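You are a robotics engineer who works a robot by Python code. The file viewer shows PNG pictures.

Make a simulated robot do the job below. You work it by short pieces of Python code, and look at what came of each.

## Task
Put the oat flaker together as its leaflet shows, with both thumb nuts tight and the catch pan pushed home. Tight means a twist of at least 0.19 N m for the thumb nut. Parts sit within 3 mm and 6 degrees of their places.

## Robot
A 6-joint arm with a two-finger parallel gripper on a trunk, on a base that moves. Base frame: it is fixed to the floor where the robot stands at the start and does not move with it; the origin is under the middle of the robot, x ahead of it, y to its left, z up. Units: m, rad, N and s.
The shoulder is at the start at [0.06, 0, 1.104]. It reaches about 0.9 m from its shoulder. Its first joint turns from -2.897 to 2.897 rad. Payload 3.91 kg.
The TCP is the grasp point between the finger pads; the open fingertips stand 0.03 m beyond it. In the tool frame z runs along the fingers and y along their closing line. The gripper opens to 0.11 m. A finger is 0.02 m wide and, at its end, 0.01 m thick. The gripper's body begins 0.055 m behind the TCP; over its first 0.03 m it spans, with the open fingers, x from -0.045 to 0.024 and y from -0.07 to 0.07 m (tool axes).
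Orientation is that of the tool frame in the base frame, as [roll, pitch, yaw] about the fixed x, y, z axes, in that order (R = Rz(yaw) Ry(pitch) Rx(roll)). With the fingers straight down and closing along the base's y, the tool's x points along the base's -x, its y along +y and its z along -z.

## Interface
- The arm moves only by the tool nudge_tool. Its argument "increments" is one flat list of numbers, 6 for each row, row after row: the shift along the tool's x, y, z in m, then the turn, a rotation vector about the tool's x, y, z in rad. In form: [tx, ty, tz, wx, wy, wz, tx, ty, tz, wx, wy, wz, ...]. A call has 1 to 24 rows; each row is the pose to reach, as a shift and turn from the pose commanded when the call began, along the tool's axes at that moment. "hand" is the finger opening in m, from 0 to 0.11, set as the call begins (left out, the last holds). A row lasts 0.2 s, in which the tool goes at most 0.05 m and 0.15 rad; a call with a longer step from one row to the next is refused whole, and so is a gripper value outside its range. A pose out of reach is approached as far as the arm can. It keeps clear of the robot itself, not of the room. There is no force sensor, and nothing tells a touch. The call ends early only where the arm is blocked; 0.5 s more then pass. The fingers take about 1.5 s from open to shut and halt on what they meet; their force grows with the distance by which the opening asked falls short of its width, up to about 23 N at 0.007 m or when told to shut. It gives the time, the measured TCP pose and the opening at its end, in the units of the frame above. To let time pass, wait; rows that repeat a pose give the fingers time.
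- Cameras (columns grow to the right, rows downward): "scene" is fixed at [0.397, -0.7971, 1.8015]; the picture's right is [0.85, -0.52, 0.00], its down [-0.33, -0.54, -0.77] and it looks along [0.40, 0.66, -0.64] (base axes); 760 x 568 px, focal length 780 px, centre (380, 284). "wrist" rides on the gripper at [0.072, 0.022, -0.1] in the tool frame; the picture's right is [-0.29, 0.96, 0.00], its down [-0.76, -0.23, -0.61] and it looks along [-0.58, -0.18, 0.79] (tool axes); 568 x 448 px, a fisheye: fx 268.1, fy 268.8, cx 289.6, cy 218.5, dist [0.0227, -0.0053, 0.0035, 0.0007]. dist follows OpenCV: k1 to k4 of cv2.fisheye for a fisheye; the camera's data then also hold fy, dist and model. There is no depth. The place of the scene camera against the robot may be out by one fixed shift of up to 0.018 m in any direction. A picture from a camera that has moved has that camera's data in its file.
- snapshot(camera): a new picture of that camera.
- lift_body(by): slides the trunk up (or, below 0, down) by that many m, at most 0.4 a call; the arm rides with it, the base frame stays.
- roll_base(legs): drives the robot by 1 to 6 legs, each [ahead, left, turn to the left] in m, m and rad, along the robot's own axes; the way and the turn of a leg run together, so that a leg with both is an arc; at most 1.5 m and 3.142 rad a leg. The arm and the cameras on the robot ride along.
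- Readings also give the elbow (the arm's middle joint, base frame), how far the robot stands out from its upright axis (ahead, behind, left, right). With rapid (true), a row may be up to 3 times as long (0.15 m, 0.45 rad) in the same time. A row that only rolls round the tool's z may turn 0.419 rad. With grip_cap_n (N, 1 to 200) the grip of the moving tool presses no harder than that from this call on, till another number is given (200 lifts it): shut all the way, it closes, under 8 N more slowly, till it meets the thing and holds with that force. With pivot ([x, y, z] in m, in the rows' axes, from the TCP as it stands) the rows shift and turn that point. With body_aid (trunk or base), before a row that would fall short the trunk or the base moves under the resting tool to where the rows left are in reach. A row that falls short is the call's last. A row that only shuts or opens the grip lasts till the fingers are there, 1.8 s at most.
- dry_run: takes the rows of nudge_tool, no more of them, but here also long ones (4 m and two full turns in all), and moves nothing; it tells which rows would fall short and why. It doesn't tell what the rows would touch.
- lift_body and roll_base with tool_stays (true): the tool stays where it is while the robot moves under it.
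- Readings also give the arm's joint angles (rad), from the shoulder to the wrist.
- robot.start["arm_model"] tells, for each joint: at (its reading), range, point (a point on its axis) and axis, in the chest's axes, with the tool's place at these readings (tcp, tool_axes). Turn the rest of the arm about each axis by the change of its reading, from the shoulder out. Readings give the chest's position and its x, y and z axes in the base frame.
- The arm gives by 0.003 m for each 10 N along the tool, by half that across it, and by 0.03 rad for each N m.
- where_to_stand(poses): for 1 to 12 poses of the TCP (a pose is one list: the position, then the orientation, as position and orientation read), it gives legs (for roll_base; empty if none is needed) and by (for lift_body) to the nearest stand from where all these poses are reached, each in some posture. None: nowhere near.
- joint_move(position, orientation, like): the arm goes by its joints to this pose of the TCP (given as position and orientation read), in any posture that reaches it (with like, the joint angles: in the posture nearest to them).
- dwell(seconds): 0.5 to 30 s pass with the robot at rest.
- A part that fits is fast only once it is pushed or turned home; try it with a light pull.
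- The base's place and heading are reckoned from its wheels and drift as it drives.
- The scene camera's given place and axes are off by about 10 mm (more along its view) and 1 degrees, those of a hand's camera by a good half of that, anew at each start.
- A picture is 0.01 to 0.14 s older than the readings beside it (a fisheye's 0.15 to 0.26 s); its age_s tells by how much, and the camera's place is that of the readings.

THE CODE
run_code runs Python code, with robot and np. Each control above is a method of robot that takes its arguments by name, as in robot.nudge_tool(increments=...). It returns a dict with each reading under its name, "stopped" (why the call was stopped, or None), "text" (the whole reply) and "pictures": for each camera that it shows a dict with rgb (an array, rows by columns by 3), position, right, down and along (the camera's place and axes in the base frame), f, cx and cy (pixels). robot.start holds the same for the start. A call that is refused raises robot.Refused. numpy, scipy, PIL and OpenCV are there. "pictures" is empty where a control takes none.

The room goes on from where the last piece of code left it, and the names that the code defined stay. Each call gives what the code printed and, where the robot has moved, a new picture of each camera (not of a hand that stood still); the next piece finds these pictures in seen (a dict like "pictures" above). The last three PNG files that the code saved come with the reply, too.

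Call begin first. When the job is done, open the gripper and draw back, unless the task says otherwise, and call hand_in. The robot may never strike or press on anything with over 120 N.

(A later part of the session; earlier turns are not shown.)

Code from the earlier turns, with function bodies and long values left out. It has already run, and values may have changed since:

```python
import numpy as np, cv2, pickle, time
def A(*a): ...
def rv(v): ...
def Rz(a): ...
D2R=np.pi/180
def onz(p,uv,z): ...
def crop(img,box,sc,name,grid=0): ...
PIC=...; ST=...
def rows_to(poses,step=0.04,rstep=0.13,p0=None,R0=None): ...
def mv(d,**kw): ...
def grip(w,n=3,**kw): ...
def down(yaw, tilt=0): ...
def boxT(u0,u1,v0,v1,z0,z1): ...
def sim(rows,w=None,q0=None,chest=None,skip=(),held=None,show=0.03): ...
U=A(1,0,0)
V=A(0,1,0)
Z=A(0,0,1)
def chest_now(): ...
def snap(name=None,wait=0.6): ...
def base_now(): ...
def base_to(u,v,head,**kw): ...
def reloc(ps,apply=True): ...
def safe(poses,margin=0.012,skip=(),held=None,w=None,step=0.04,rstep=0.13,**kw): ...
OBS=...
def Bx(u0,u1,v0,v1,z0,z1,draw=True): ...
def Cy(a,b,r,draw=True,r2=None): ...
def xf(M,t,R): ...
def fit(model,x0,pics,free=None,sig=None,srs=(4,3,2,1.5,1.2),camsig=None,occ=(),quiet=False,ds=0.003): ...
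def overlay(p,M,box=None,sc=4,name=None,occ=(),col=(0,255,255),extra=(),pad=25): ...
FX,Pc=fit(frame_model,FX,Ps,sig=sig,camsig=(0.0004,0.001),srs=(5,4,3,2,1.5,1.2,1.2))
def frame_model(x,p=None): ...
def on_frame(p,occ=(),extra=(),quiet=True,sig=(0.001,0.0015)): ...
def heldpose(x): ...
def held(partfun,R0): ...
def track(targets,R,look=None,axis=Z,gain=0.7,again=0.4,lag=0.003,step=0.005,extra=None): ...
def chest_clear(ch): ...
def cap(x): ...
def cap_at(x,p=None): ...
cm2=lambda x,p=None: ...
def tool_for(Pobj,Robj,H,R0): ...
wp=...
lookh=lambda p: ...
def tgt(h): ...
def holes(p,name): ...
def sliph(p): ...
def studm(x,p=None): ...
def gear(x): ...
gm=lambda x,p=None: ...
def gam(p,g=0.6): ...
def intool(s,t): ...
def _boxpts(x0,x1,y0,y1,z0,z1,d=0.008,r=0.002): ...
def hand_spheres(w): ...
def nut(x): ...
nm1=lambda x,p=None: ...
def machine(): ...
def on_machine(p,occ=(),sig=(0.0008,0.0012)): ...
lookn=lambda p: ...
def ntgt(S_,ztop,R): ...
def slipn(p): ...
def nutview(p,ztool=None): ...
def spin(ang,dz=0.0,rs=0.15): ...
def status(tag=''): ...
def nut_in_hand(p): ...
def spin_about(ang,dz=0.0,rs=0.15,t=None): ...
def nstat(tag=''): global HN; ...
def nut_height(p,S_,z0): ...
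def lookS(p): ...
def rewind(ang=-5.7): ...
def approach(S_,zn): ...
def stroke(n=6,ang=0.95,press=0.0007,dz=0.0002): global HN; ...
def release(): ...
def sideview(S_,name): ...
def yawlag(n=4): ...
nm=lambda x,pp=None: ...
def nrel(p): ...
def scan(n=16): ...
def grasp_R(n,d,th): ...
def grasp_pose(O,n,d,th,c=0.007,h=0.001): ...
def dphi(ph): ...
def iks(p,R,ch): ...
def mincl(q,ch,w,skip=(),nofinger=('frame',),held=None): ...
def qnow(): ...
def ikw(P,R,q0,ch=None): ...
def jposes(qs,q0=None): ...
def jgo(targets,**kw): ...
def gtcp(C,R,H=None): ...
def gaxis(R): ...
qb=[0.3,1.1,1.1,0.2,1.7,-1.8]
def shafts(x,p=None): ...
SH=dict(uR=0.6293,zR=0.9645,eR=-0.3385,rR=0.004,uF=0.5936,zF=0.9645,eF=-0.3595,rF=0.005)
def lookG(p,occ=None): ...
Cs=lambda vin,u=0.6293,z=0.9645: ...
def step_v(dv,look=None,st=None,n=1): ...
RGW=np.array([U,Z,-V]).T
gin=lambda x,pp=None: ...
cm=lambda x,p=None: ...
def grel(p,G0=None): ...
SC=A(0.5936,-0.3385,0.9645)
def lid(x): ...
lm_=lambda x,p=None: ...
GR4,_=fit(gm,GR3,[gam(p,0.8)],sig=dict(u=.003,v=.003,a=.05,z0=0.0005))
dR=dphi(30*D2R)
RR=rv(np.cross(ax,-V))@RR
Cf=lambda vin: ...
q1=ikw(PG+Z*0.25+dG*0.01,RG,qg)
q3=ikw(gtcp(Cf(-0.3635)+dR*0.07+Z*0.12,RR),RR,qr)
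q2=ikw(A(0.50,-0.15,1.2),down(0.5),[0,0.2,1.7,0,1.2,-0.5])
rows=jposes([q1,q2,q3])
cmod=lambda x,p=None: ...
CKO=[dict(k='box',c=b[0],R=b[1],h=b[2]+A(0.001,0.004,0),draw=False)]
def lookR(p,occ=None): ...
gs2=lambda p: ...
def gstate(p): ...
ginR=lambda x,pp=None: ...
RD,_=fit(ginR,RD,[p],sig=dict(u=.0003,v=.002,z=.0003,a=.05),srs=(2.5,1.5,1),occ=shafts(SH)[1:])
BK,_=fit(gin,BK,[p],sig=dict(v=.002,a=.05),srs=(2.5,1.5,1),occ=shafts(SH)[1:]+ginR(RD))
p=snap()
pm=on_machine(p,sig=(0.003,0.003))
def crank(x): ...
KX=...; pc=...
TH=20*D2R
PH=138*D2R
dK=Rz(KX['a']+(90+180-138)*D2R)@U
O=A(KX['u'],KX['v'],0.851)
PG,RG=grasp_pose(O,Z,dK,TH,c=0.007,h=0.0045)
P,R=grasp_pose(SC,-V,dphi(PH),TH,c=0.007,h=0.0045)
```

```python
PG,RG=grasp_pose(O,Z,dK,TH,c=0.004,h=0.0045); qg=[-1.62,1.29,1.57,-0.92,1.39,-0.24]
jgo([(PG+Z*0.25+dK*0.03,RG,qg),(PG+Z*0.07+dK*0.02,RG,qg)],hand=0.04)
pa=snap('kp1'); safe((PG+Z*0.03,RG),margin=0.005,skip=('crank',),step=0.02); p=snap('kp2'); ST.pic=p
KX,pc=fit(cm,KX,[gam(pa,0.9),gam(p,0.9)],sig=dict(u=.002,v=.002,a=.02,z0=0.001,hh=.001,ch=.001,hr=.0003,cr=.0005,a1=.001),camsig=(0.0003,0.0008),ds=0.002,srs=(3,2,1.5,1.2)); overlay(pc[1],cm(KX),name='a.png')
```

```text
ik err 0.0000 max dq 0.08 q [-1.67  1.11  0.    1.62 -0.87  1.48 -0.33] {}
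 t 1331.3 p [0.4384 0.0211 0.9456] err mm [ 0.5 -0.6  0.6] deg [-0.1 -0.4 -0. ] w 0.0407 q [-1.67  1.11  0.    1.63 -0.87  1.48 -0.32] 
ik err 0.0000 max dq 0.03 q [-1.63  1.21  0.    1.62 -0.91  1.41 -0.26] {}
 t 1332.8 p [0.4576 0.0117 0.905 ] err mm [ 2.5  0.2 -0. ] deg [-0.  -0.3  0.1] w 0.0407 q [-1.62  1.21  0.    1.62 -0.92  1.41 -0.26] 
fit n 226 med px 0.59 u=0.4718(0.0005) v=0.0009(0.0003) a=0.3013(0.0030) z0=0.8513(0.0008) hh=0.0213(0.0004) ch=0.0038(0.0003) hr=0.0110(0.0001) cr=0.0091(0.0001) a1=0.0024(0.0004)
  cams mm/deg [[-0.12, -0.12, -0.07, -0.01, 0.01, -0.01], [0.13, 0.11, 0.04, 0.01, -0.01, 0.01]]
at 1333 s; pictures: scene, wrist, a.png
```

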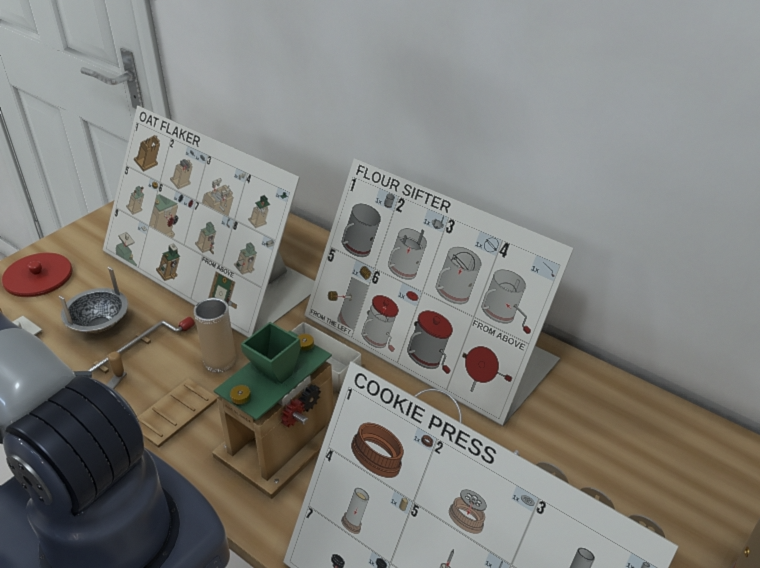

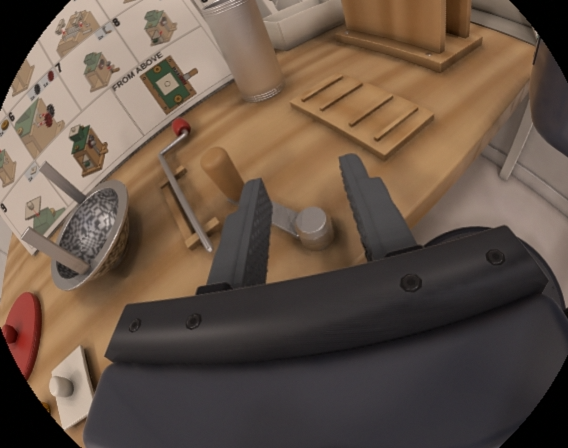

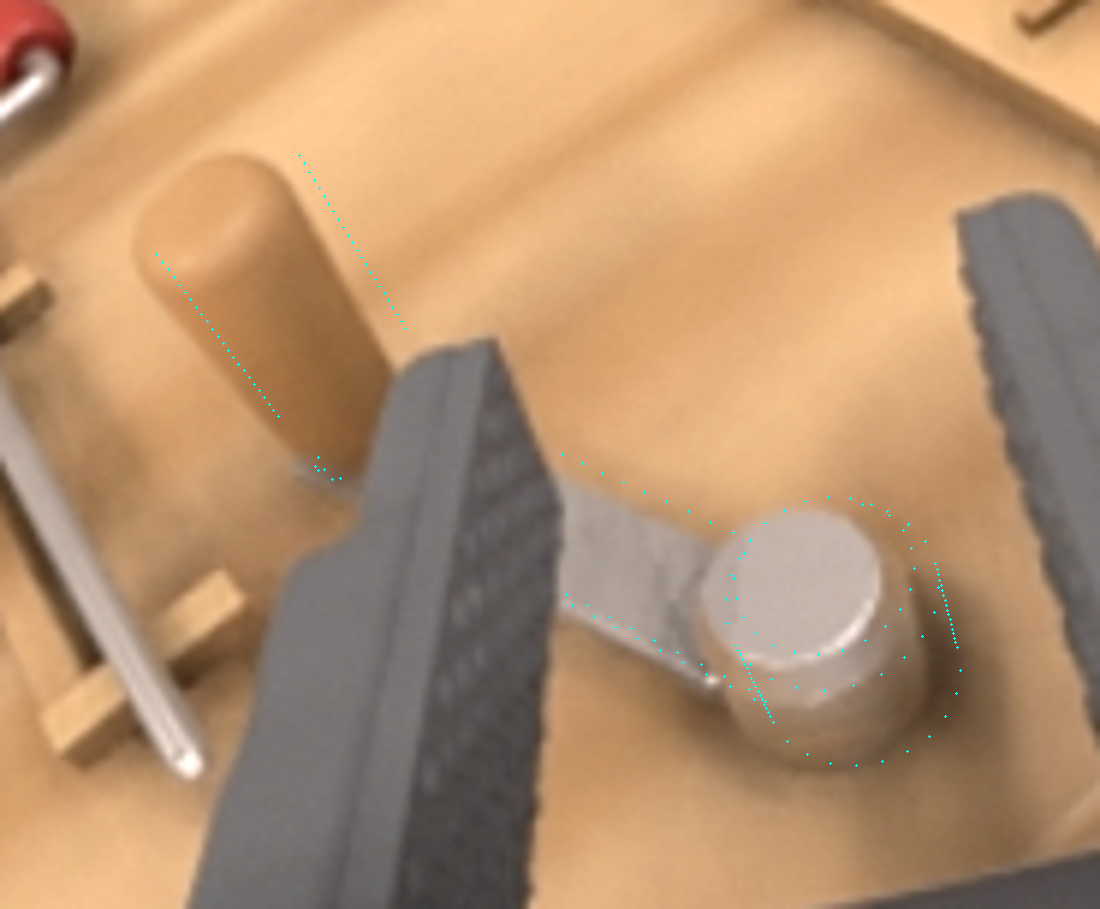

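```python
h=onz(p,(312.5,220.5),0.8718); print(h)
KX.update(u=h[0],v=h[1],z0=0.851,hh=0.0208,ch=0.0045,a1=0.003)
KX,pc=fit(cm,KX,[gam(pa,0.9),gam(p,0.9)],sig=dict(u=.002,v=.002,a=.02,z0=0.001,hh=.001,ch=.001,hr=.0003,cr=.0005,a1=.001),camsig=(0.0003,0.0008),ds=0.002,srs=(4,3,2,1.5,1.2)); overlay(pc[1],cm(KX),name='a.png')
pm=on_frame(p,sig=(0.003,0.003)); print((pm['tcp']-p['tcp'])*1000)
```

```text
[0.4717 0.0036 0.8718]
fit n 295 med px 0.30 u=0.4742(0.0005) v=0.0031(0.0003) a=0.2999(0.0022) z0=0.8501(0.0007) hh=0.0201(0.0004) ch=0.0047(0.0003) hr=0.0111(0.0001) cr=0.0092(0.0001) a1=0.0022(0.0004)
  cams mm/deg [[0.03, 0.36, 0.05, 0.02, -0.0, 0.03], [-0.09, -0.35, 0.03, -0.02, 0.0, -0.03]]
[ 1.0469 -1.2514  0.4738]
at 1333 s; pictures: a.png
```

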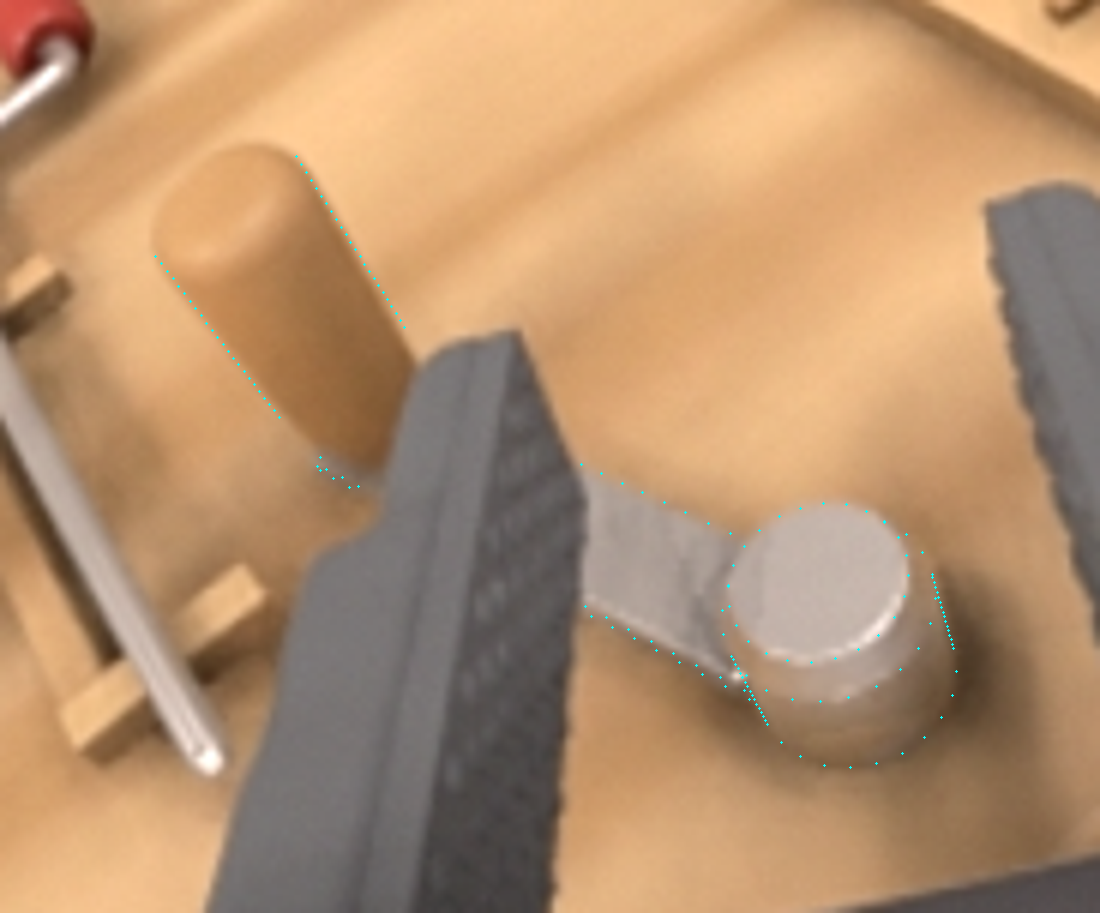

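```python
O=A(KX['u'],KX['v'],0.8506); PG,RG=grasp_pose(O,Z,dK,TH,c=0.004,h=0.0048); KP=[]
def krel(p):
    KP.append(gam(p,0.9)); x,_=fit(cm,KX,[KP[-1]],sig=dict(u=.002,v=.002,a=.03,z0=.001),quiet=True,srs=(2,1.2,1),ds=0.002); return 'hub %.4f %.4f z0 %.4f a %.3f corner z %.4f'%(x['u'],x['v'],x['z0'],x['a'],(p['tcp']+p['R']@A(-0.01,0,0.0295))[2])
track([PG+Z*h for h in (0.018,0.009,0.004,0.001,0.0)],RG,gain=0.6,extra=krel)
KX2,pc=fit(cm,KX,[gam(pa,0.9),gam(PIC['kp2'],0.9)]+KP,sig=dict(u=.002,v=.002,a=.02,z0=0.001,hh=.001,ch=.001,hr=.0003,cr=.0005,a1=.001),camsig=(0.0003,0.0008),ds=0.002,srs=(2,1.5,1.2)); overlay(pc[-1],cm(KX2),name='a.png')
```

```text
at [0.4572 0.0141 0.8929] err [-0.96 -1.66  0.09] [0.01 0.34 0.09] w 0.0407 hub 0.4740 0.0028 z0 0.8499 a 0.302 corner z 0.8734
  at [0.4572 0.0141 0.8839] err [ 0.43 -0.24  0.82] [-0.05  0.32  0.08] w 0.0407 hub 0.4747 0.0031 z0 0.8505 a 0.302 corner z 0.8651
  at [0.4572 0.0141 0.8789] err [-0.81 -0.63  0.25] [ 0.26 -0.13  0.11] w 0.0407 hub 0.4739 0.0032 z0 0.8506 a 0.300 corner z 0.8596
  at [0.4572 0.0141 0.8759] err [-0.01  0.87 -0.04] [ 0.17 -0.12 -0.43] w 0.0407 hub 0.4746 0.0036 z0 0.8505 a 0.300 corner z 0.8564
  at [0.4572 0.0141 0.8749] err [-0.41 -0.12 -0.67] [ 0.09 -0.12  0.04] w 0.0407 hub 0.4739 0.0031 z0 0.8506 a 0.300 corner z 0.8548
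fit n 1133 med px 0.28 u=0.4751(0.0003) v=0.0028(0.0002) a=0.3042(0.0012) z0=0.8483(0.0004) hh=0.0210(0.0001) ch=0.0044(0.0001) hr=0.0113(0.0000) cr=0.0093(0.0000) a1=0.0033(0.0002)
  cams mm/deg [[0.15, 0.3, 0.18, 0.01, -0.02, 0.03], [0.02, -0.33, 0.24, -0.02, -0.01, -0.01], [0.36, 0.19, 0.24, 0.0, -0.03, 0.01], [-0.37, -0.01, -0.24, -0.0, 0.02, -0.02], [0.08, 0.03, -0.05, -0.0, -0.0, -0.0], [-0.4, -0.32, -0.16, -0.02, 0.02, -0.01], [0.13, 0.15, -0.05, 0.0, 0.0, 0.01]]
at 1340 s; pictures: scene, wrist, a.png
```

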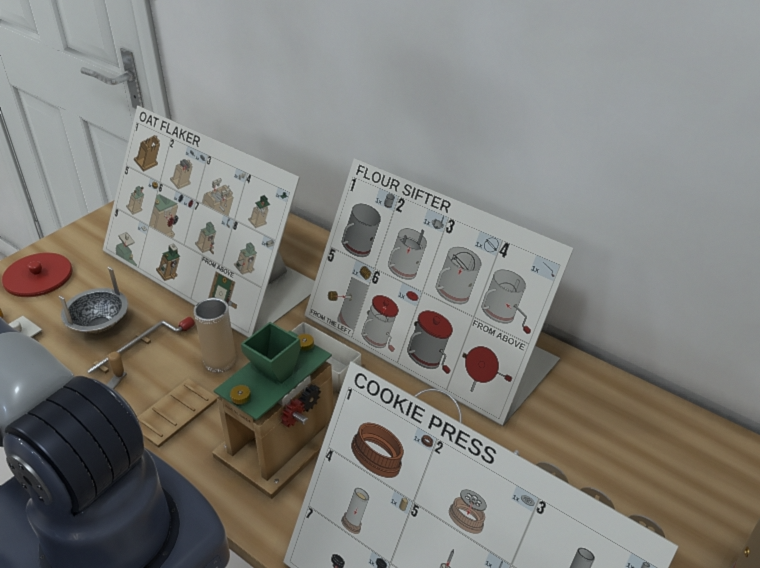

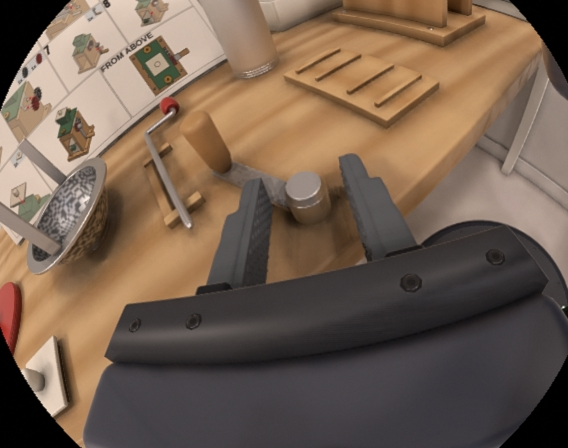

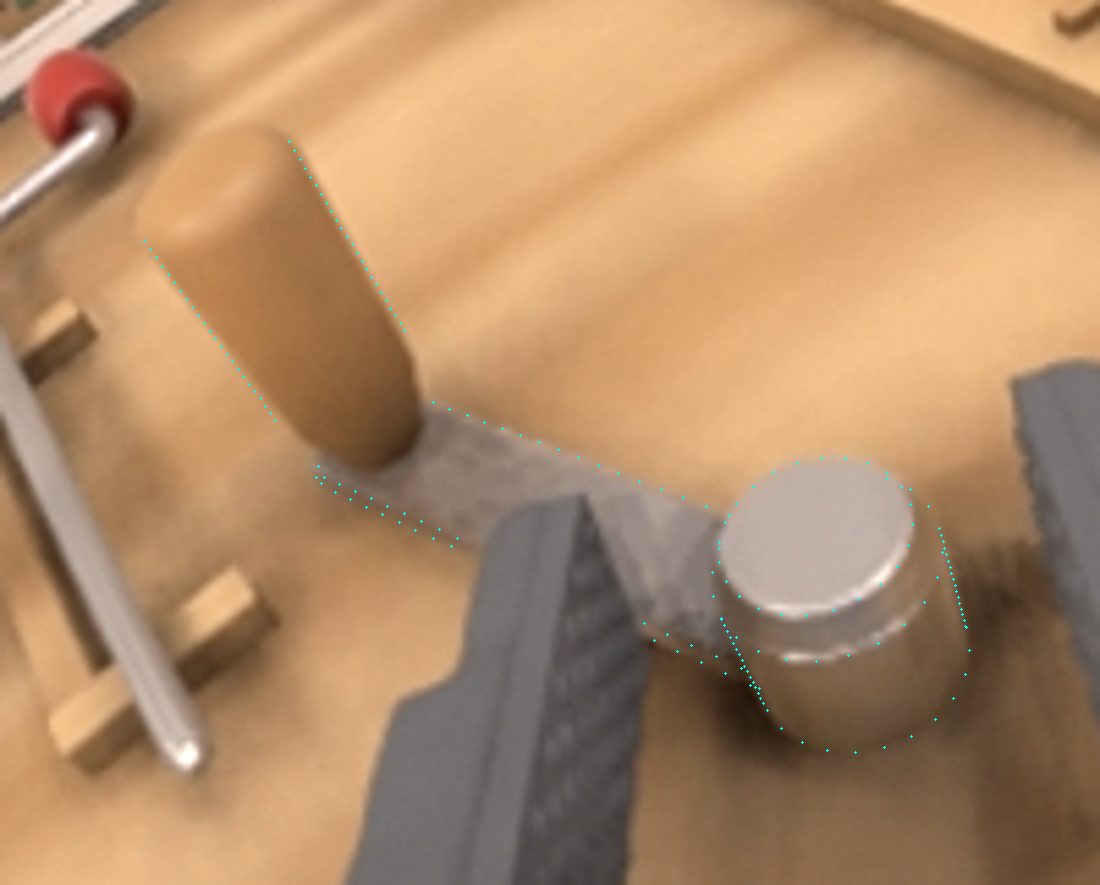

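```python
KX2=dict(KX); KX2['z0']=0.8509
KX2,pc=fit(cm,KX2,[gam(pa,0.9),gam(PIC['kp2'],0.9)]+KP,sig=dict(u=.002,v=.002,a=.02,z0=0.0001,hh=.001,ch=.001,hr=.0003,cr=.0005,a1=.001,L=.002,La=.002,aw=.0005,gr=.0005),camsig=(0.0003,0.0008),ds=0.002,srs=(2,1.5,1.2))
KX3=dict(KX2); KX3,pc=fit(cm,KX3,[gam(pa,0.9),gam(PIC['kp2'],0.9)]+KP,sig=dict(u=.002,v=.002,a=.02,z0=0.003,hh=.001,ch=.001,hr=.0005,cr=.0005,a1=.001,L=.003,La=.003,aw=.0005,gr=.0005),camsig=(0.0003,0.0008),ds=0.002,srs=(1.5,1.2))
grip(0.0,n=4,grip_cap_n=8,quiet=True); grip(0.0,n=3,grip_cap_n=200)
p=snap('kp3'); K4,_=fit(cm,KX2,[gam(p,0.9)],sig=dict(u=.003,v=.003,a=.05),ds=0.002)
tg=p['R'].T@(A(K4['u'],K4['v'],K4['z0'])-p['tcp']); R0G=p['R'].T@Rz(K4['a']); print(tg)
hg=held(lambda x: crank(KX2),R0G); HG=dict(x=tg[0],y=tg[1],z=tg[2],rx=0,ry=0,rz=0)
mv([0,0,0.01],step=0.004,quiet=True); mv([0,0,0.05],step=0.02,quiet=True)
p=snap('kp4'); H2,_=fit(hg,HG,[gam(p,0.9)],sig=dict(x=.0003,y=.0003,z=.0003,rx=.02,ry=.02,rz=.02),srs=(3,2,1.2,1),ds=0.002); overlay(gam(p,0.9),hg(H2,p),name='a.png',pad=30); print(p['w'])
```

```text
fit n 1122 med px 0.31 u=0.4746(0.0002) v=0.0030(0.0001) a=0.3011(0.0014) z0=0.8509(0.0001) hh=0.0191(0.0002) ch=0.0044(0.0001) hr=0.0113(0.0000) cr=0.0092(0.0000) a1=0.0012(0.0002) L=0.0752(0.0003) La=0.0836(0.0004) aw=0.0079(0.0000) gr=0.0098(0.0000)
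  cams mm/deg [[0.14, 0.33, 0.12, 0.02, -0.01, 0.03], [-0.01, -0.31, 0.17, -0.02, -0.01, -0.02], [0.25, 0.21, 0.22, 0.01, -0.02, -0.0], [-0.31, -0.03, -0.32, 0.0, 0.03, -0.02], [0.09, 0.03, -0.08, 0.0, 0.0, -0.0], [-0.33, -0.35, -0.2, -0.01, 0.03, -0.01], [0.16, 0.13, -0.03, 0.0, -0.0, 0.01]]
fit n 1136 med px 0.33 u=0.4741(0.0007) v=0.0032(0.0003) a=0.3028(0.0013) z0=0.8524(0.0011) hh=0.0184(0.0002) ch=0.0043(0.0001) hr=0.0112(0.0001) cr=0.0092(0.0001) a1=0.0007(0.0002) L=0.0744(0.0006) La=0.0831(0.0007) aw=0.0078(0.0001) gr=0.0097(0.0001)
  cams mm/deg [[0.1, 0.28, 0.03, 0.02, -0.0, 0.03], [-0.02, -0.26, 0.12, -0.01, -0.0, -0.01], [0.25, 0.18, 0.19, 0.01, -0.02, -0.0], [-0.29, -0.02, -0.25, 0.0, 0.02, -0.02], [0.11, 0.02, -0.03, 0.0, -0.0, -0.0], [-0.3, -0.31, -0.09, -0.01, 0.02, -0.01], [0.17, 0.1, 0.02, 0.0, -0.0, 0.01]]
 t 1343.1 p [0.4566 0.0139 0.8746] err mm [ 0.1 -0.  -0. ] deg [-0.1 -0.1 -0.1] w 0.0211 q [-1.62  1.29  0.    1.56 -0.92  1.4  -0.24] 
fit n 143 med px 0.30 u=0.4745(0.0001) v=0.0028(0.0001) a=0.3052(0.0014)
[-0.0152  0.0003  0.028 ]
fit n 138 med px 0.39 x=-0.0153(0.0002) y=0.0004(0.0001) z=0.0279(0.0003) rx=0.0058(0.0039) ry=-0.0119(0.0038) rz=-0.0020(0.0053)
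0.0211
at 1346 s; pictures: scene, wrist, a.png
```

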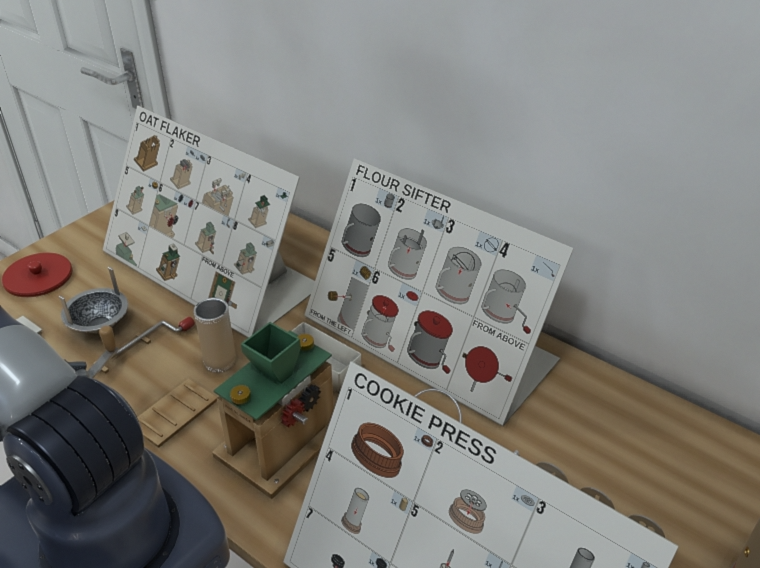

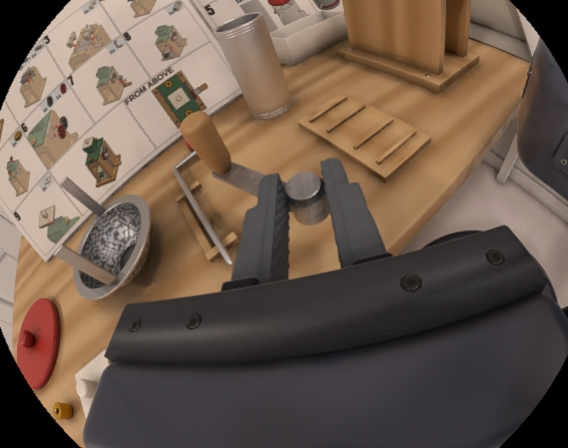

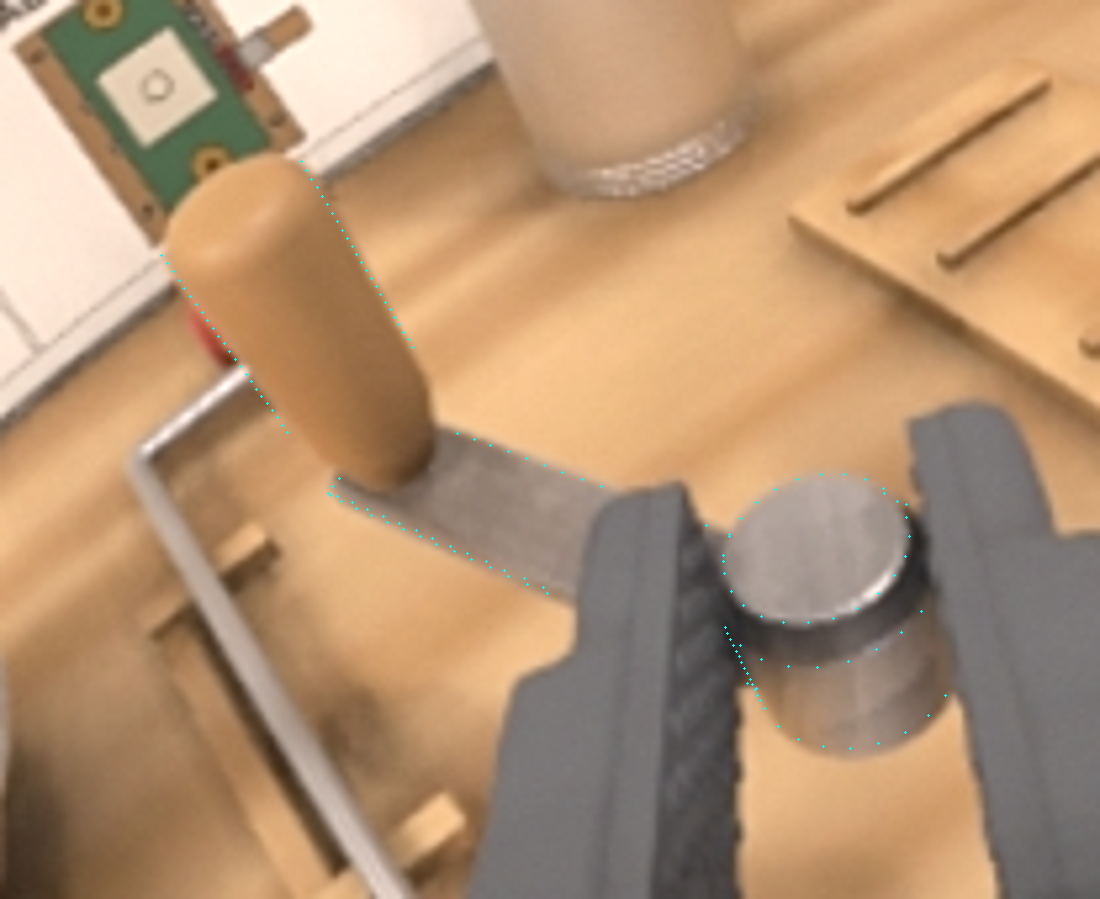

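```python
KX2.update(z0=0.8492,hh=0.0207,a1=0.003,u=0.4749,v=0.0029)
KX2,pc=fit(cm,KX2,[gam(pa,0.9),gam(PIC['kp2'],0.9)]+KP,sig=dict(u=.002,v=.002,a=.02,hh=.0003,ch=.001,hr=.0003,cr=.0005,L=.002,La=.002,aw=.0005,gr=.0005),camsig=(0.0003,0.0008),ds=0.002,srs=(1.5,1.2))
p=PIC['kp3']; K4,_=fit(cm,KX2,[gam(p,0.9)],sig=dict(u=.003,v=.003,a=.05),ds=0.002)
tg=p['R'].T@(A(K4['u'],K4['v'],K4['z0'])-p['tcp']); R0G=p['R'].T@Rz(K4['a']); print(tg)
hg=held(lambda x: crank(KX2),R0G); HG=dict(x=tg[0],y=tg[1],z=tg[2],rx=0,ry=0,rz=0)
HG,_=fit(hg,HG,[gam(PIC['kp4'],0.9)],sig=dict(x=.0002,y=.0003,z=.0002,rx=.01,ry=.01,rz=.01),srs=(2,1.2,1),ds=0.002)
OBS.pop('crank'); OBS.pop('crankh')
# crank frame wanted: axis = -v, arm straight down
RKW=np.array([-Z,np.cross(-V,-Z),-V]).T
RK=RKW@(heldpose(HG)[1]@R0G).T; print('tool z',RK[:,2])
t,Rh=heldpose(HG); HLD=[tuple(t+Rh@R0G@A(*c))+(r,) for c,r in [((0,0,0.01),0.013),((0.02,0,0.002),0.008),((0.04,0,0.002),0.008),((0.06,0,0.002),0.008),((0.075,0,0.008),0.011),((0.075,0,0.025),0.011),((0.075,0,0.043),0.011)]]
Ck=lambda vin: A(0.5938,vin,0.9648)
q1=ikw(PG+Z*0.28,RG,qg); q2=ikw(A(0.60,-0.2,1.28),down(1.2,0.1),[-0.3,0.1,1.6,0,1.4,-1.0]); Pa=Ck(-0.363)+A(0.055,0,0.19); q3=ikw(gtcp(Pa,RK),RK,qb); print(q1,q2,q3)
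rows=jposes([q1,q2,q3]); sim(rows,held=HLD,skip=('table',))
wp=[(gtcp(Ck(-0.363)+A(0.045,0,0.09),RK),RK),(gtcp(Ck(-0.363)+A(0.03,0,0.03),RK),RK),(gtcp(Ck(-0.363),RK),RK)]
sim(rows_to(wp,0.015,p0=rows[-1][0],R0=rows[-1][1]),q0=q3,held=HLD,skip=('shaftF',))
```

```text
fit n 1124 med px 0.39 u=0.4747(0.0002) v=0.0029(0.0001) a=0.3023(0.0014) hh=0.0207(0.0001) ch=0.0044(0.0001) hr=0.0113(0.0000) cr=0.0092(0.0000) L=0.0750(0.0002) La=0.0836(0.0003) aw=0.0079(0.0000) gr=0.0098(0.0000)
  cams mm/deg [[0.16, 0.25, 0.11, 0.01, -0.02, 0.03], [-0.05, -0.25, 0.13, -0.01, 0.0, -0.0], [0.22, 0.14, 0.14, 0.01, -0.01, 0.0], [-0.3, -0.01, -0.25, -0.0, 0.02, -0.02], [0.12, 0.03, -0.07, 0.0, -0.0, -0.0], [-0.34, -0.29, -0.13, -0.01, 0.03, -0.0], [0.19, 0.13, -0.02, 0.0, -0.01, -0.0]]
fit n 146 med px 0.31 u=0.4745(0.0001) v=0.0028(0.0001) a=0.3078(0.0014)
[-0.0168  0.0004  0.0285]
fit n 136 med px 0.31 x=-0.0168(0.0001) y=0.0004(0.0001) z=0.0286(0.0002) rx=0.0020(0.0031) ry=-0.0024(0.0032) rz=-0.0008(0.0041)
tool z [-0.7074  0.3345 -0.6227]
Traceback (most recent call last):
  File "code185", line 13, in <module>
    q1=ikw(PG+Z*0.28,RG,qg); q2=ikw(A(0.60,-0.2,1.28),down(1.2,0.1),[-0.3,0.1,1.6,0,1.4,-1.0]); Pa=Ck(-0.363)+A(0.055,0,0.19); q3=ikw(gtcp(Pa,RK),RK,qb); print(q1,q2,q3)
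                                                                                                                                  ~~~^^^^^^^^^^^^^^^^^^^
AssertionError: no ik 0.0403784
at 1346 s; pictures: none, as the robot has not moved
```

```python
def kpose(C,dph): R=rv(-V*dph*D2R)@RK; return gtcp(C,R),R    # dph>0: hand more upright, crank arm swung back
wp=[kpose(A(0.64,-0.345,1.20),35),kpose(A(0.64,-0.347,1.12),22),kpose(A(0.64,-0.350,1.05),10),kpose(A(0.635,-0.358,1.005),0),kpose(Ck(-0.364)+dphi(PH)*0.035,0),kpose(Ck(-0.364),0)]
q1=ikw(PG+Z*0.28,RG,qg); q2=ikw(A(0.60,-0.15,1.28),down(1.2,0.1),[-0.3,0.1,1.6,0,1.4,-1.0]); q3=ikw(*wp[0],qb); print(q1,q2,q3)
rows=jposes([q1,q2,q3]); sim(rows,held=HLD,skip=('table',))
q=q3
for i in range(len(wp)-1): q,_,_=sim(rows_to([wp[i+1]],0.015,p0=wp[i][0],R0=wp[i][1]),q0=q,held=HLD,skip=('shaftF',))
```

```text
[-1.6232  0.5743  0.      1.7098 -0.916   1.7411 -0.6915] [-0.4194  0.0011  0.      1.5584  0.0721  1.5109 -0.7845] [ 0.3646  0.3083  0.      1.4563  0.2385  1.7169 -1.9046]
ik err 0.0000 max dq 0.18 q [ 0.36  0.31  0.    1.46  0.24  1.72 -1.9 ] {}
ik err 0.0000 max dq 0.04 q [ 0.33  0.52  0.    1.47  0.18  1.69 -1.85] {}
ik err 0.0000 max dq 0.05 q [ 0.31  0.75  0.    1.42  0.14  1.7  -1.8 ] {'gearB': (7, 'held', 4), 'frame': (17, 'held', 3), 'shaftR': (18, 'held', 4), 'funnel': (30, 'held', 2)}
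ik err 0.0000 max dq 0.05 q [ 0.31  0.93  0.    1.35  0.1   1.76 -1.76] {'gearB': (8, 'held', 0), 'shaftR': (12, 'held', 1), 'frame': (19, 'held', 0), 'gearR': (22, 'held', 3), 'cook': (24, 'hand', 1)}
ik err 0.0000 max dq 0.03 q [ 0.33  0.94  0.    1.4   0.08  1.7  -1.78] {'shaftR': (17, 'held', 0), 'gearB': (17, 'held', 0), 'gearR': (20, 'held', 0), 'frame': (28, 'held', 0)}
ik err 0.0000 max dq 0.03 q [ 0.35  0.95  0.    1.49  0.07  1.6  -1.8 ] {'gearR': (20, 'held', 2), 'gearB': (20, 'held', 0), 'cook': (20, 'hand', 2), 'shaftR': (23, 'held', 0), 'table': (28, 'held', 2)}
at 1346 s; pictures: none, as the robot has not moved
```

```python
safe(rows,held=HLD,skip=('table',),step=0.035,rstep=0.11)
p0=snap(); pm=on_frame(gam(p0,0.7),occ=hg(HG,p0)+CKO,extra=machine(),sig=(0.002,0.001)); print('corr',(pm['tcp']-p0['tcp'])*1000)
wp[2]=kpose(A(0.64,-0.354,1.05),10)
safe(wp[1:5],held=HLD,margin=0.005,step=0.02,rstep=0.08,skip=('shaftF',))
GM_=gin(BK)+ginR(RD)
def lookK(p,occ=None):
    q=on_frame(gam(p,0.7),occ=CKO+(hg(HG,p) if occ is None else list(occ)),extra=machine()+shafts(SH)[1:]+GM_,sig=(0.0012,0.001)); q['dk']=(q['tcp']-p['tcp'])*1000; return q
p=lookK(snap('ki0')); print(p['dk'])
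H2,_=fit(hg,HG,[p],sig=dict(x=.0002,y=.0003,z=.0002,rx=.02,ry=.02,rz=.02),srs=(2,1.2,1),ds=0.002)
overlay(p,frame_model(FX)+machine()+shafts(SH)[1:]+GM_,name='a.png',occ=CKO+hg(H2,p),extra=hg(H2,p))
```

```text
ik err 0.0000 max dq 0.14 q [ 0.36  0.31  0.    1.46  0.24  1.72 -1.9 ] {}
 t 1356.0 p [ 0.644  -0.3706  1.2212] err mm [-1.5 -0.2  0.6] deg [-0.4 -0.2 -0.4] w 0.0211 q [ 0.36  0.3   0.    1.46  0.24  1.71 -1.89] 
corr [-0.3712 -0.7108 -0.4864]
ik err 0.0000 max dq 0.06 q [ 0.33  0.94  0.    1.41  0.09  1.69 -1.78] {'gearB': (11, 'held', 8), 'shaftR': (13, 'held', 10), 'gearR': (20, 'held', 12), 'frame': (21, 'held', 7), 'cook': (23, 'hand', 9)}
 t 1359.8 p [ 0.6368 -0.39    1.0014] err mm [ 0.7 -0.5 -0.6] deg [-0.1 -0.2 -0.2] w 0.0211 q [ 0.33  0.94  0.    1.41  0.09  1.69 -1.78] 
[-0.4764  0.1728 -0.3705]
fit n 140 med px 0.30 x=-0.0167(0.0001) y=0.0003(0.0001) z=0.0286(0.0002) rx=-0.0004(0.0031) ry=-0.0078(0.0036) rz=0.0010(0.0045)
at 1360 s; pictures: scene, wrist, a.png
```

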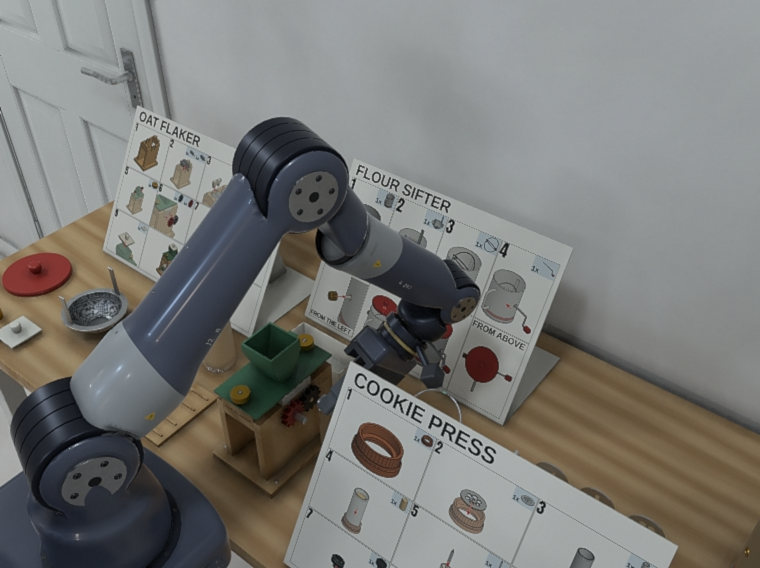

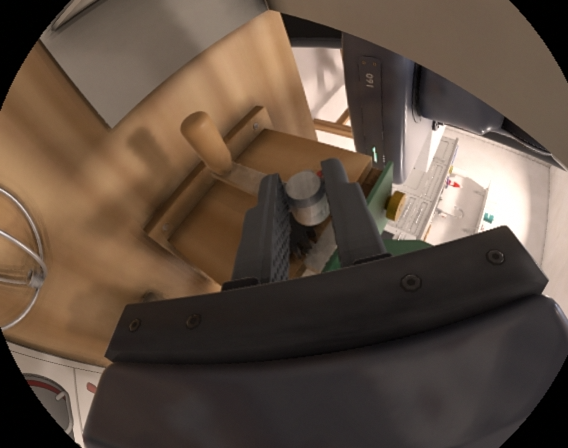

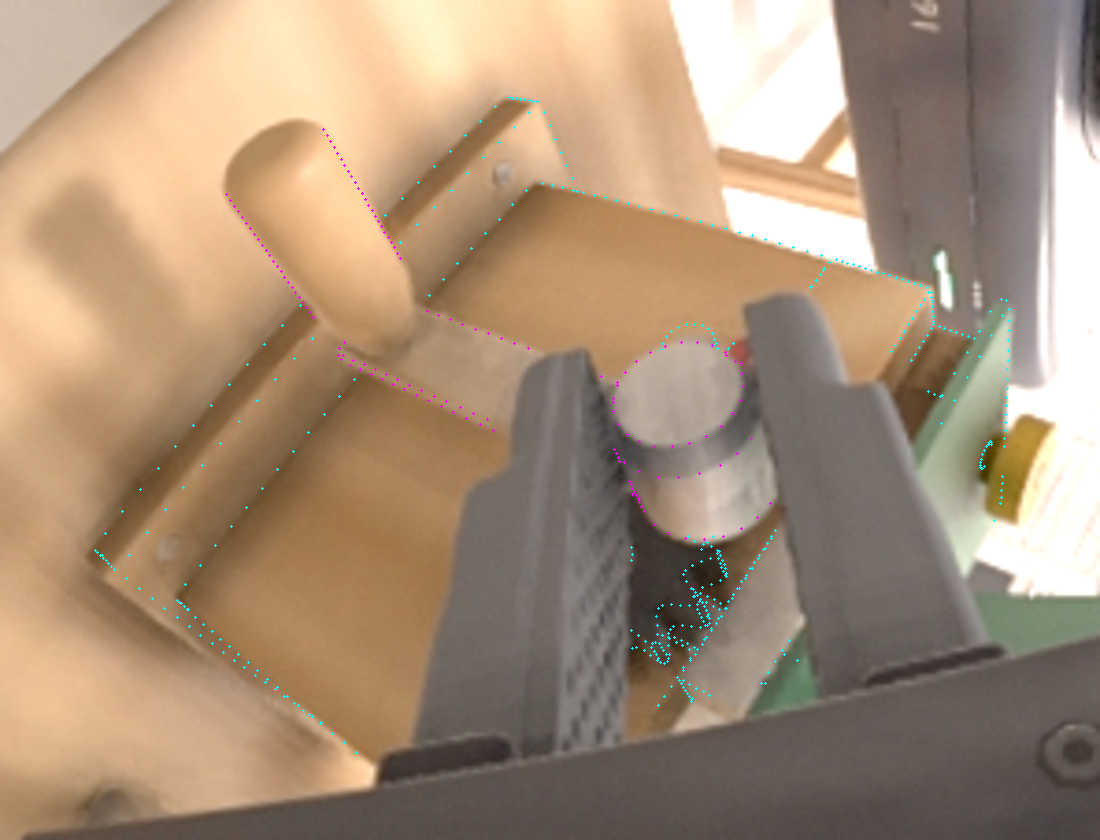

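```python
HG.update(ry=-0.005,rx=0.001,rz=0.0); RK=RKW@(heldpose(HG)[1]@R0G).T
def kstate(p):
    x,_=fit(hg,HG,[p],sig=dict(x=.0004,y=.0003,z=.0004,rx=.02,ry=.03,rz=.02),srs=(1.5,1),quiet=True,occ=CKO,ds=0.002); t,Rr=heldpose(x)
    C=p['tcp']+p['R']@t; Rw=p['R']@Rr@R0G
    return 'C %s ax %s arm %.1f held %s r %s cmd-act %s'%(np.round(C,4),np.round(Rw[[0,2],2]/D2R,1),Rw[0,0]/D2R,np.round(t*1000,1),np.round(A(x['rx'],x['ry'],x['rz'])/D2R,1),np.round((ST.p-p['tcp'])*1000,1))
dKw=dphi(PH); ST.pic=p
track([gtcp(Ck(-0.3635)+dKw*s,RK) for s in (0.02,0.008,0.002,0.0)],RK,lookK,axis=dKw,extra=kstate)
track([gtcp(Ck(v),RK) for v in (-0.362,-0.3605)],RK,lookK,axis=V,gain=0.6,extra=kstate)
p=ST.pic; overlay(p,frame_model(FX)+machine()+shafts(SH)[1:]+GM_,name='a.png',occ=CKO+hg(HG,p),extra=hg(HG,p),box=(230,140,380,280),sc=7)
```

```text
at [ 0.625  -0.3889  0.992 ] err [ 0.22  0.68 -0.38] [-0.04 -0.06 -0.26] w 0.0211 C [ 0.6091 -0.3629  0.9777] ax [-0.4 -0.2] arm -0.1 held [-16.7   0.3  28.5] r [-0.1 -0.6 -0. ] cmd-act [ 0.6 -0.6  1. ]
  at [ 0.6161 -0.3889  0.9839] err [-0.12  0.26 -0.1 ] [-0.04  0.02 -0.27] w 0.0211 C [ 0.5998 -0.3633  0.97  ] ax [-0.4 -0.2] arm -0.2 held [-16.7   0.3  28.5] r [-0.1 -0.6 -0. ] cmd-act [ 0.7 -0.7  0.9]
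  at [ 0.6116 -0.3889  0.9799] err [ 0.11  0.54 -0.13] [0.01 0.   0.32] w 0.0211 C [ 0.5953 -0.3632  0.966 ] ax [ 0.3 -0.3] arm -0.2 held [-16.7   0.4  28.5] r [-0.2 -0.5 -0.2] cmd-act [ 0.5 -1.1  1. ]
  at [ 0.6101 -0.3889  0.9786] err [-0.12 -0.32  0.14] [-0.01  0.02  0.35] w 0.0211 C [ 0.5936 -0.3641  0.9649] ax [ 0.3 -0.2] arm -0.2 held [-16.7   0.4  28.5] r [-0.1 -0.5 -0.1] cmd-act [ 0.6 -0.6  0.8]
  at [ 0.6101 -0.3874  0.9786] err [ 0.67 -0.07 -0.25] [-0.05 -0.   -0.18] w 0.0211 C [ 0.5946 -0.3622  0.9645] ax [-0.3 -0.1] arm -0.1 held [-16.7   0.3  28.5] r [-0.1 -0.5 -0. ] cmd-act [-0.1 -0.6  1.1]
  at [ 0.6101 -0.3859  0.9786] err [0.17 0.14 0.13] [-0.02  0.03 -0.19] w 0.0211 C [ 0.5941 -0.3605  0.9649] ax [-0.3 -0.2] arm -0.2 held [-16.7   0.3  28.5] r [-0.1 -0.5 -0. ] cmd-act [ 0.  -0.8  0.9]
at 1368 s; pictures: scene, wrist, a.png
```

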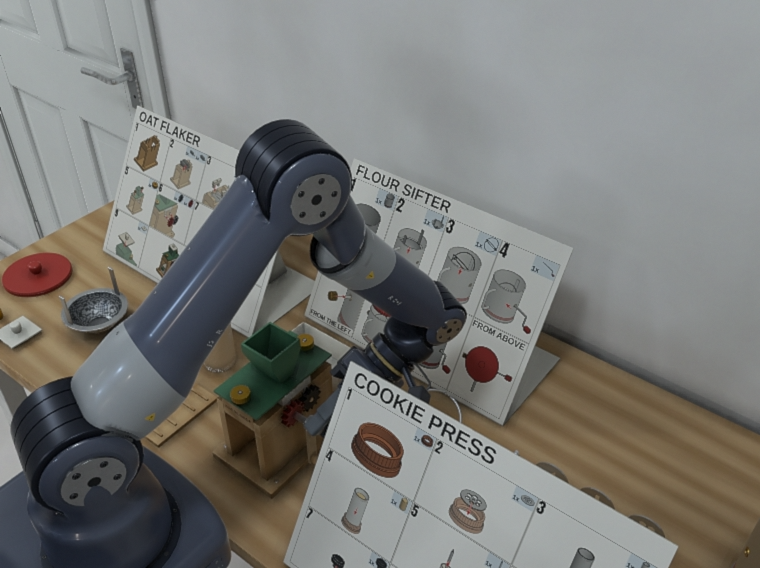

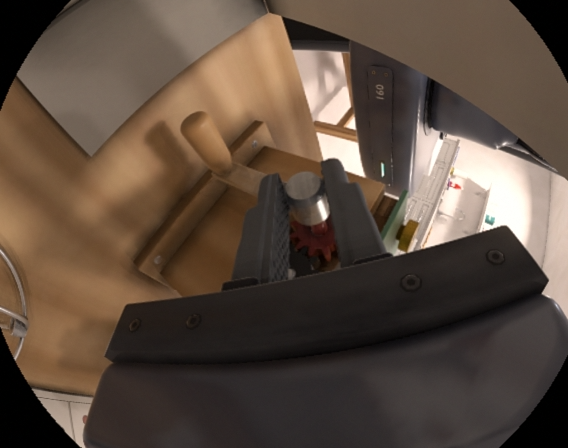

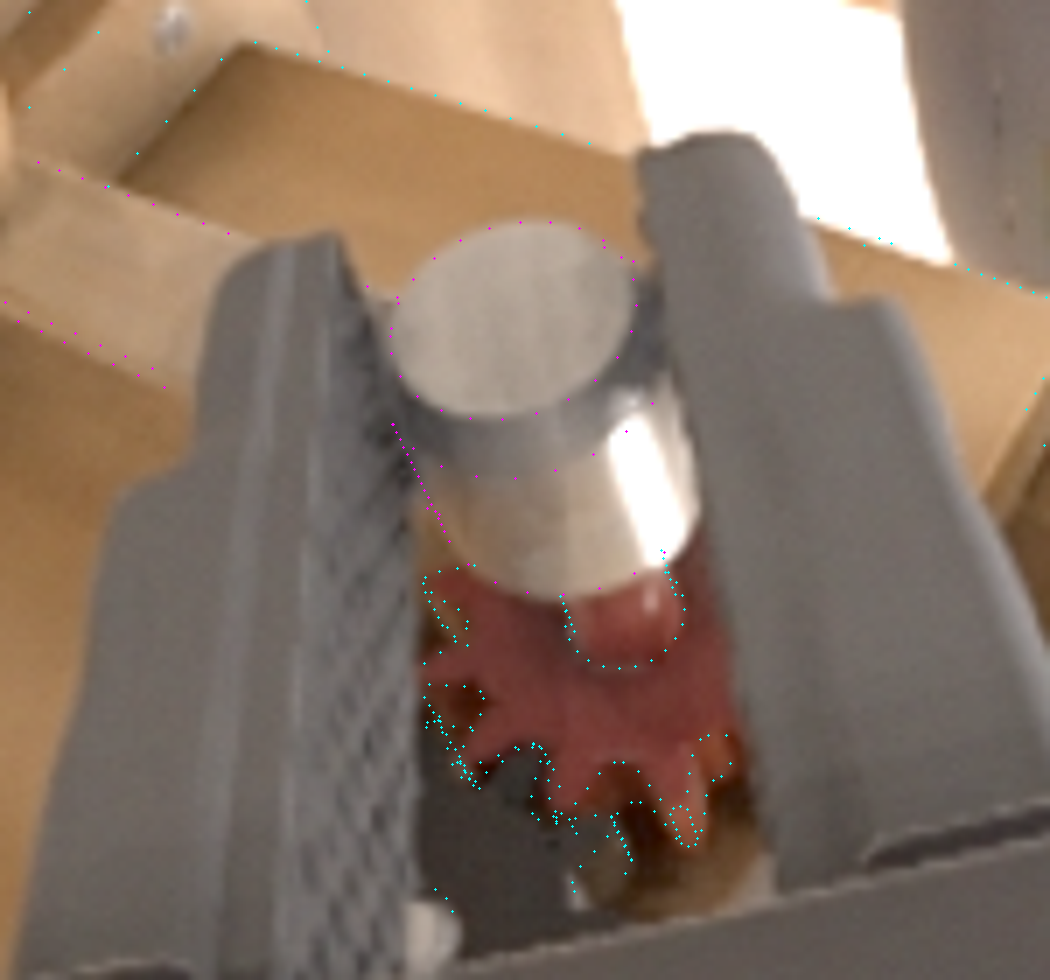

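```python
ok=track([gtcp(Ck(v),RK) for v in (-0.359,-0.3575,-0.356,-0.3545,-0.353,-0.351,-0.349,-0.347,-0.345,-0.343)],RK,lookK,axis=V,gain=0.4,again=0.2,lag=0.0025,extra=kstate)
p=ST.pic; crop(p,(230,140,380,280),7,'a.png')
```

```text
at [ 0.6101 -0.3844  0.9786] err [-0.26 -0.19 -0.31] [-0.01  0.01 -0.19] w 0.0211 C [ 0.5937 -0.3593  0.9645] ax [-0.2 -0.3] arm -0.2 held [-16.7   0.4  28.5] r [-0.2 -0.5 -0.1] cmd-act [ 0.4 -0.6  1.2]
  at [ 0.6101 -0.3829  0.9786] err [ 0.07 -0.35  0.06] [-0.01  0.03 -0.21] w 0.0211 C [ 0.594  -0.358   0.9648] ax [-0.4 -0.1] arm -0.2 held [-16.7   0.3  28.5] r [-0.  -0.5  0.1] cmd-act [ 0.1 -0.4  1. ]
  at [ 0.6101 -0.3814  0.9786] err [ 0.43 -1.24  0.41] [ 0.01  0.02 -0.18] w 0.0211 C [ 0.5943 -0.3573  0.9651] ax [-0.3 -0.2] arm -0.1 held [-16.7   0.3  28.5] r [-0.1 -0.5  0. ] cmd-act [-0.2  0.5  0.6]
  at [ 0.6101 -0.3799  0.9786] err [-0.62 -0.68  0.16] [ 0.01  0.06 -0.2 ] w 0.0211 C [ 0.5934 -0.3553  0.9649] ax [-0.4 -0.1] arm -0.2 held [-16.7   0.3  28.5] r [-0.  -0.5  0.1] cmd-act [ 0.6 -0.1  0.7]
  at [ 0.6101 -0.3784  0.9786] err [-0.5  -1.87  0.31] [-0.19 -0.    0.36] w 0.0211 C [ 0.5932 -0.3552  0.965 ] ax [ 0.2 -0.1] arm -0.2 held [-16.7   0.3  28.4] r [-0.1 -0.6 -0. ] cmd-act [0.8 1.1 0.5]
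  at [ 0.6101 -0.3764  0.9786] err [-0.33 -0.69 -0.78] [ 0.34 -0.    0.11] w 0.021 C [ 0.5934 -0.3518  0.9641] ax [ 0.2 -0.5] arm -0.3 held [-16.7   0.4  28.5] r [-0.3 -0.3 -0.1] cmd-act [ 0.8 -0.1  1.5]
  at [ 0.6101 -0.3744  0.9786] err [-0.53 -0.49 -0.65] [ 0.25 -0.02  0.14] w 0.021 C [ 0.5932 -0.3496  0.9642] ax [ 0.3 -0.5] arm -0.3 held [-16.7   0.4  28.5] r [-0.3 -0.3 -0.2] cmd-act [ 1.1 -0.3  1.7]
  at [ 0.6101 -0.3724  0.9786] err [-0.57 -1.42 -0.05] [ 0.12 -0.02  0.16] w 0.021 C [ 0.5931 -0.3485  0.9648] ax [ 0.3 -0.5] arm -0.2 held [-16.7   0.4  28.6] r [-0.3 -0.4 -0.3] cmd-act [1.4 0.6 1.3]
  at [ 0.6101 -0.3704  0.9786] err [-0.41 -1.75  0.09] [ 0.13 -0.02  0.2 ] w 0.021 C [ 0.5933 -0.3469  0.9649] ax [ 0.4 -0.4] arm -0.3 held [-16.7   0.4  28.5] r [-0.3 -0.3 -0.2] cmd-act [1.5 1.  1.2]
  at [ 0.6101 -0.3684  0.9786] err [-0.23 -1.15 -0.14] [0.27 0.11 0.25] w 0.021 C [ 0.5935 -0.3443  0.9648] ax [ 0.2 -0.5] arm -0.4 held [-16.7   0.3  28.5] r [-0.3 -0.5 -0.1] cmd-act [1.4 0.4 1.4]
at 1380 s; pictures: scene, wrist, a.png
```

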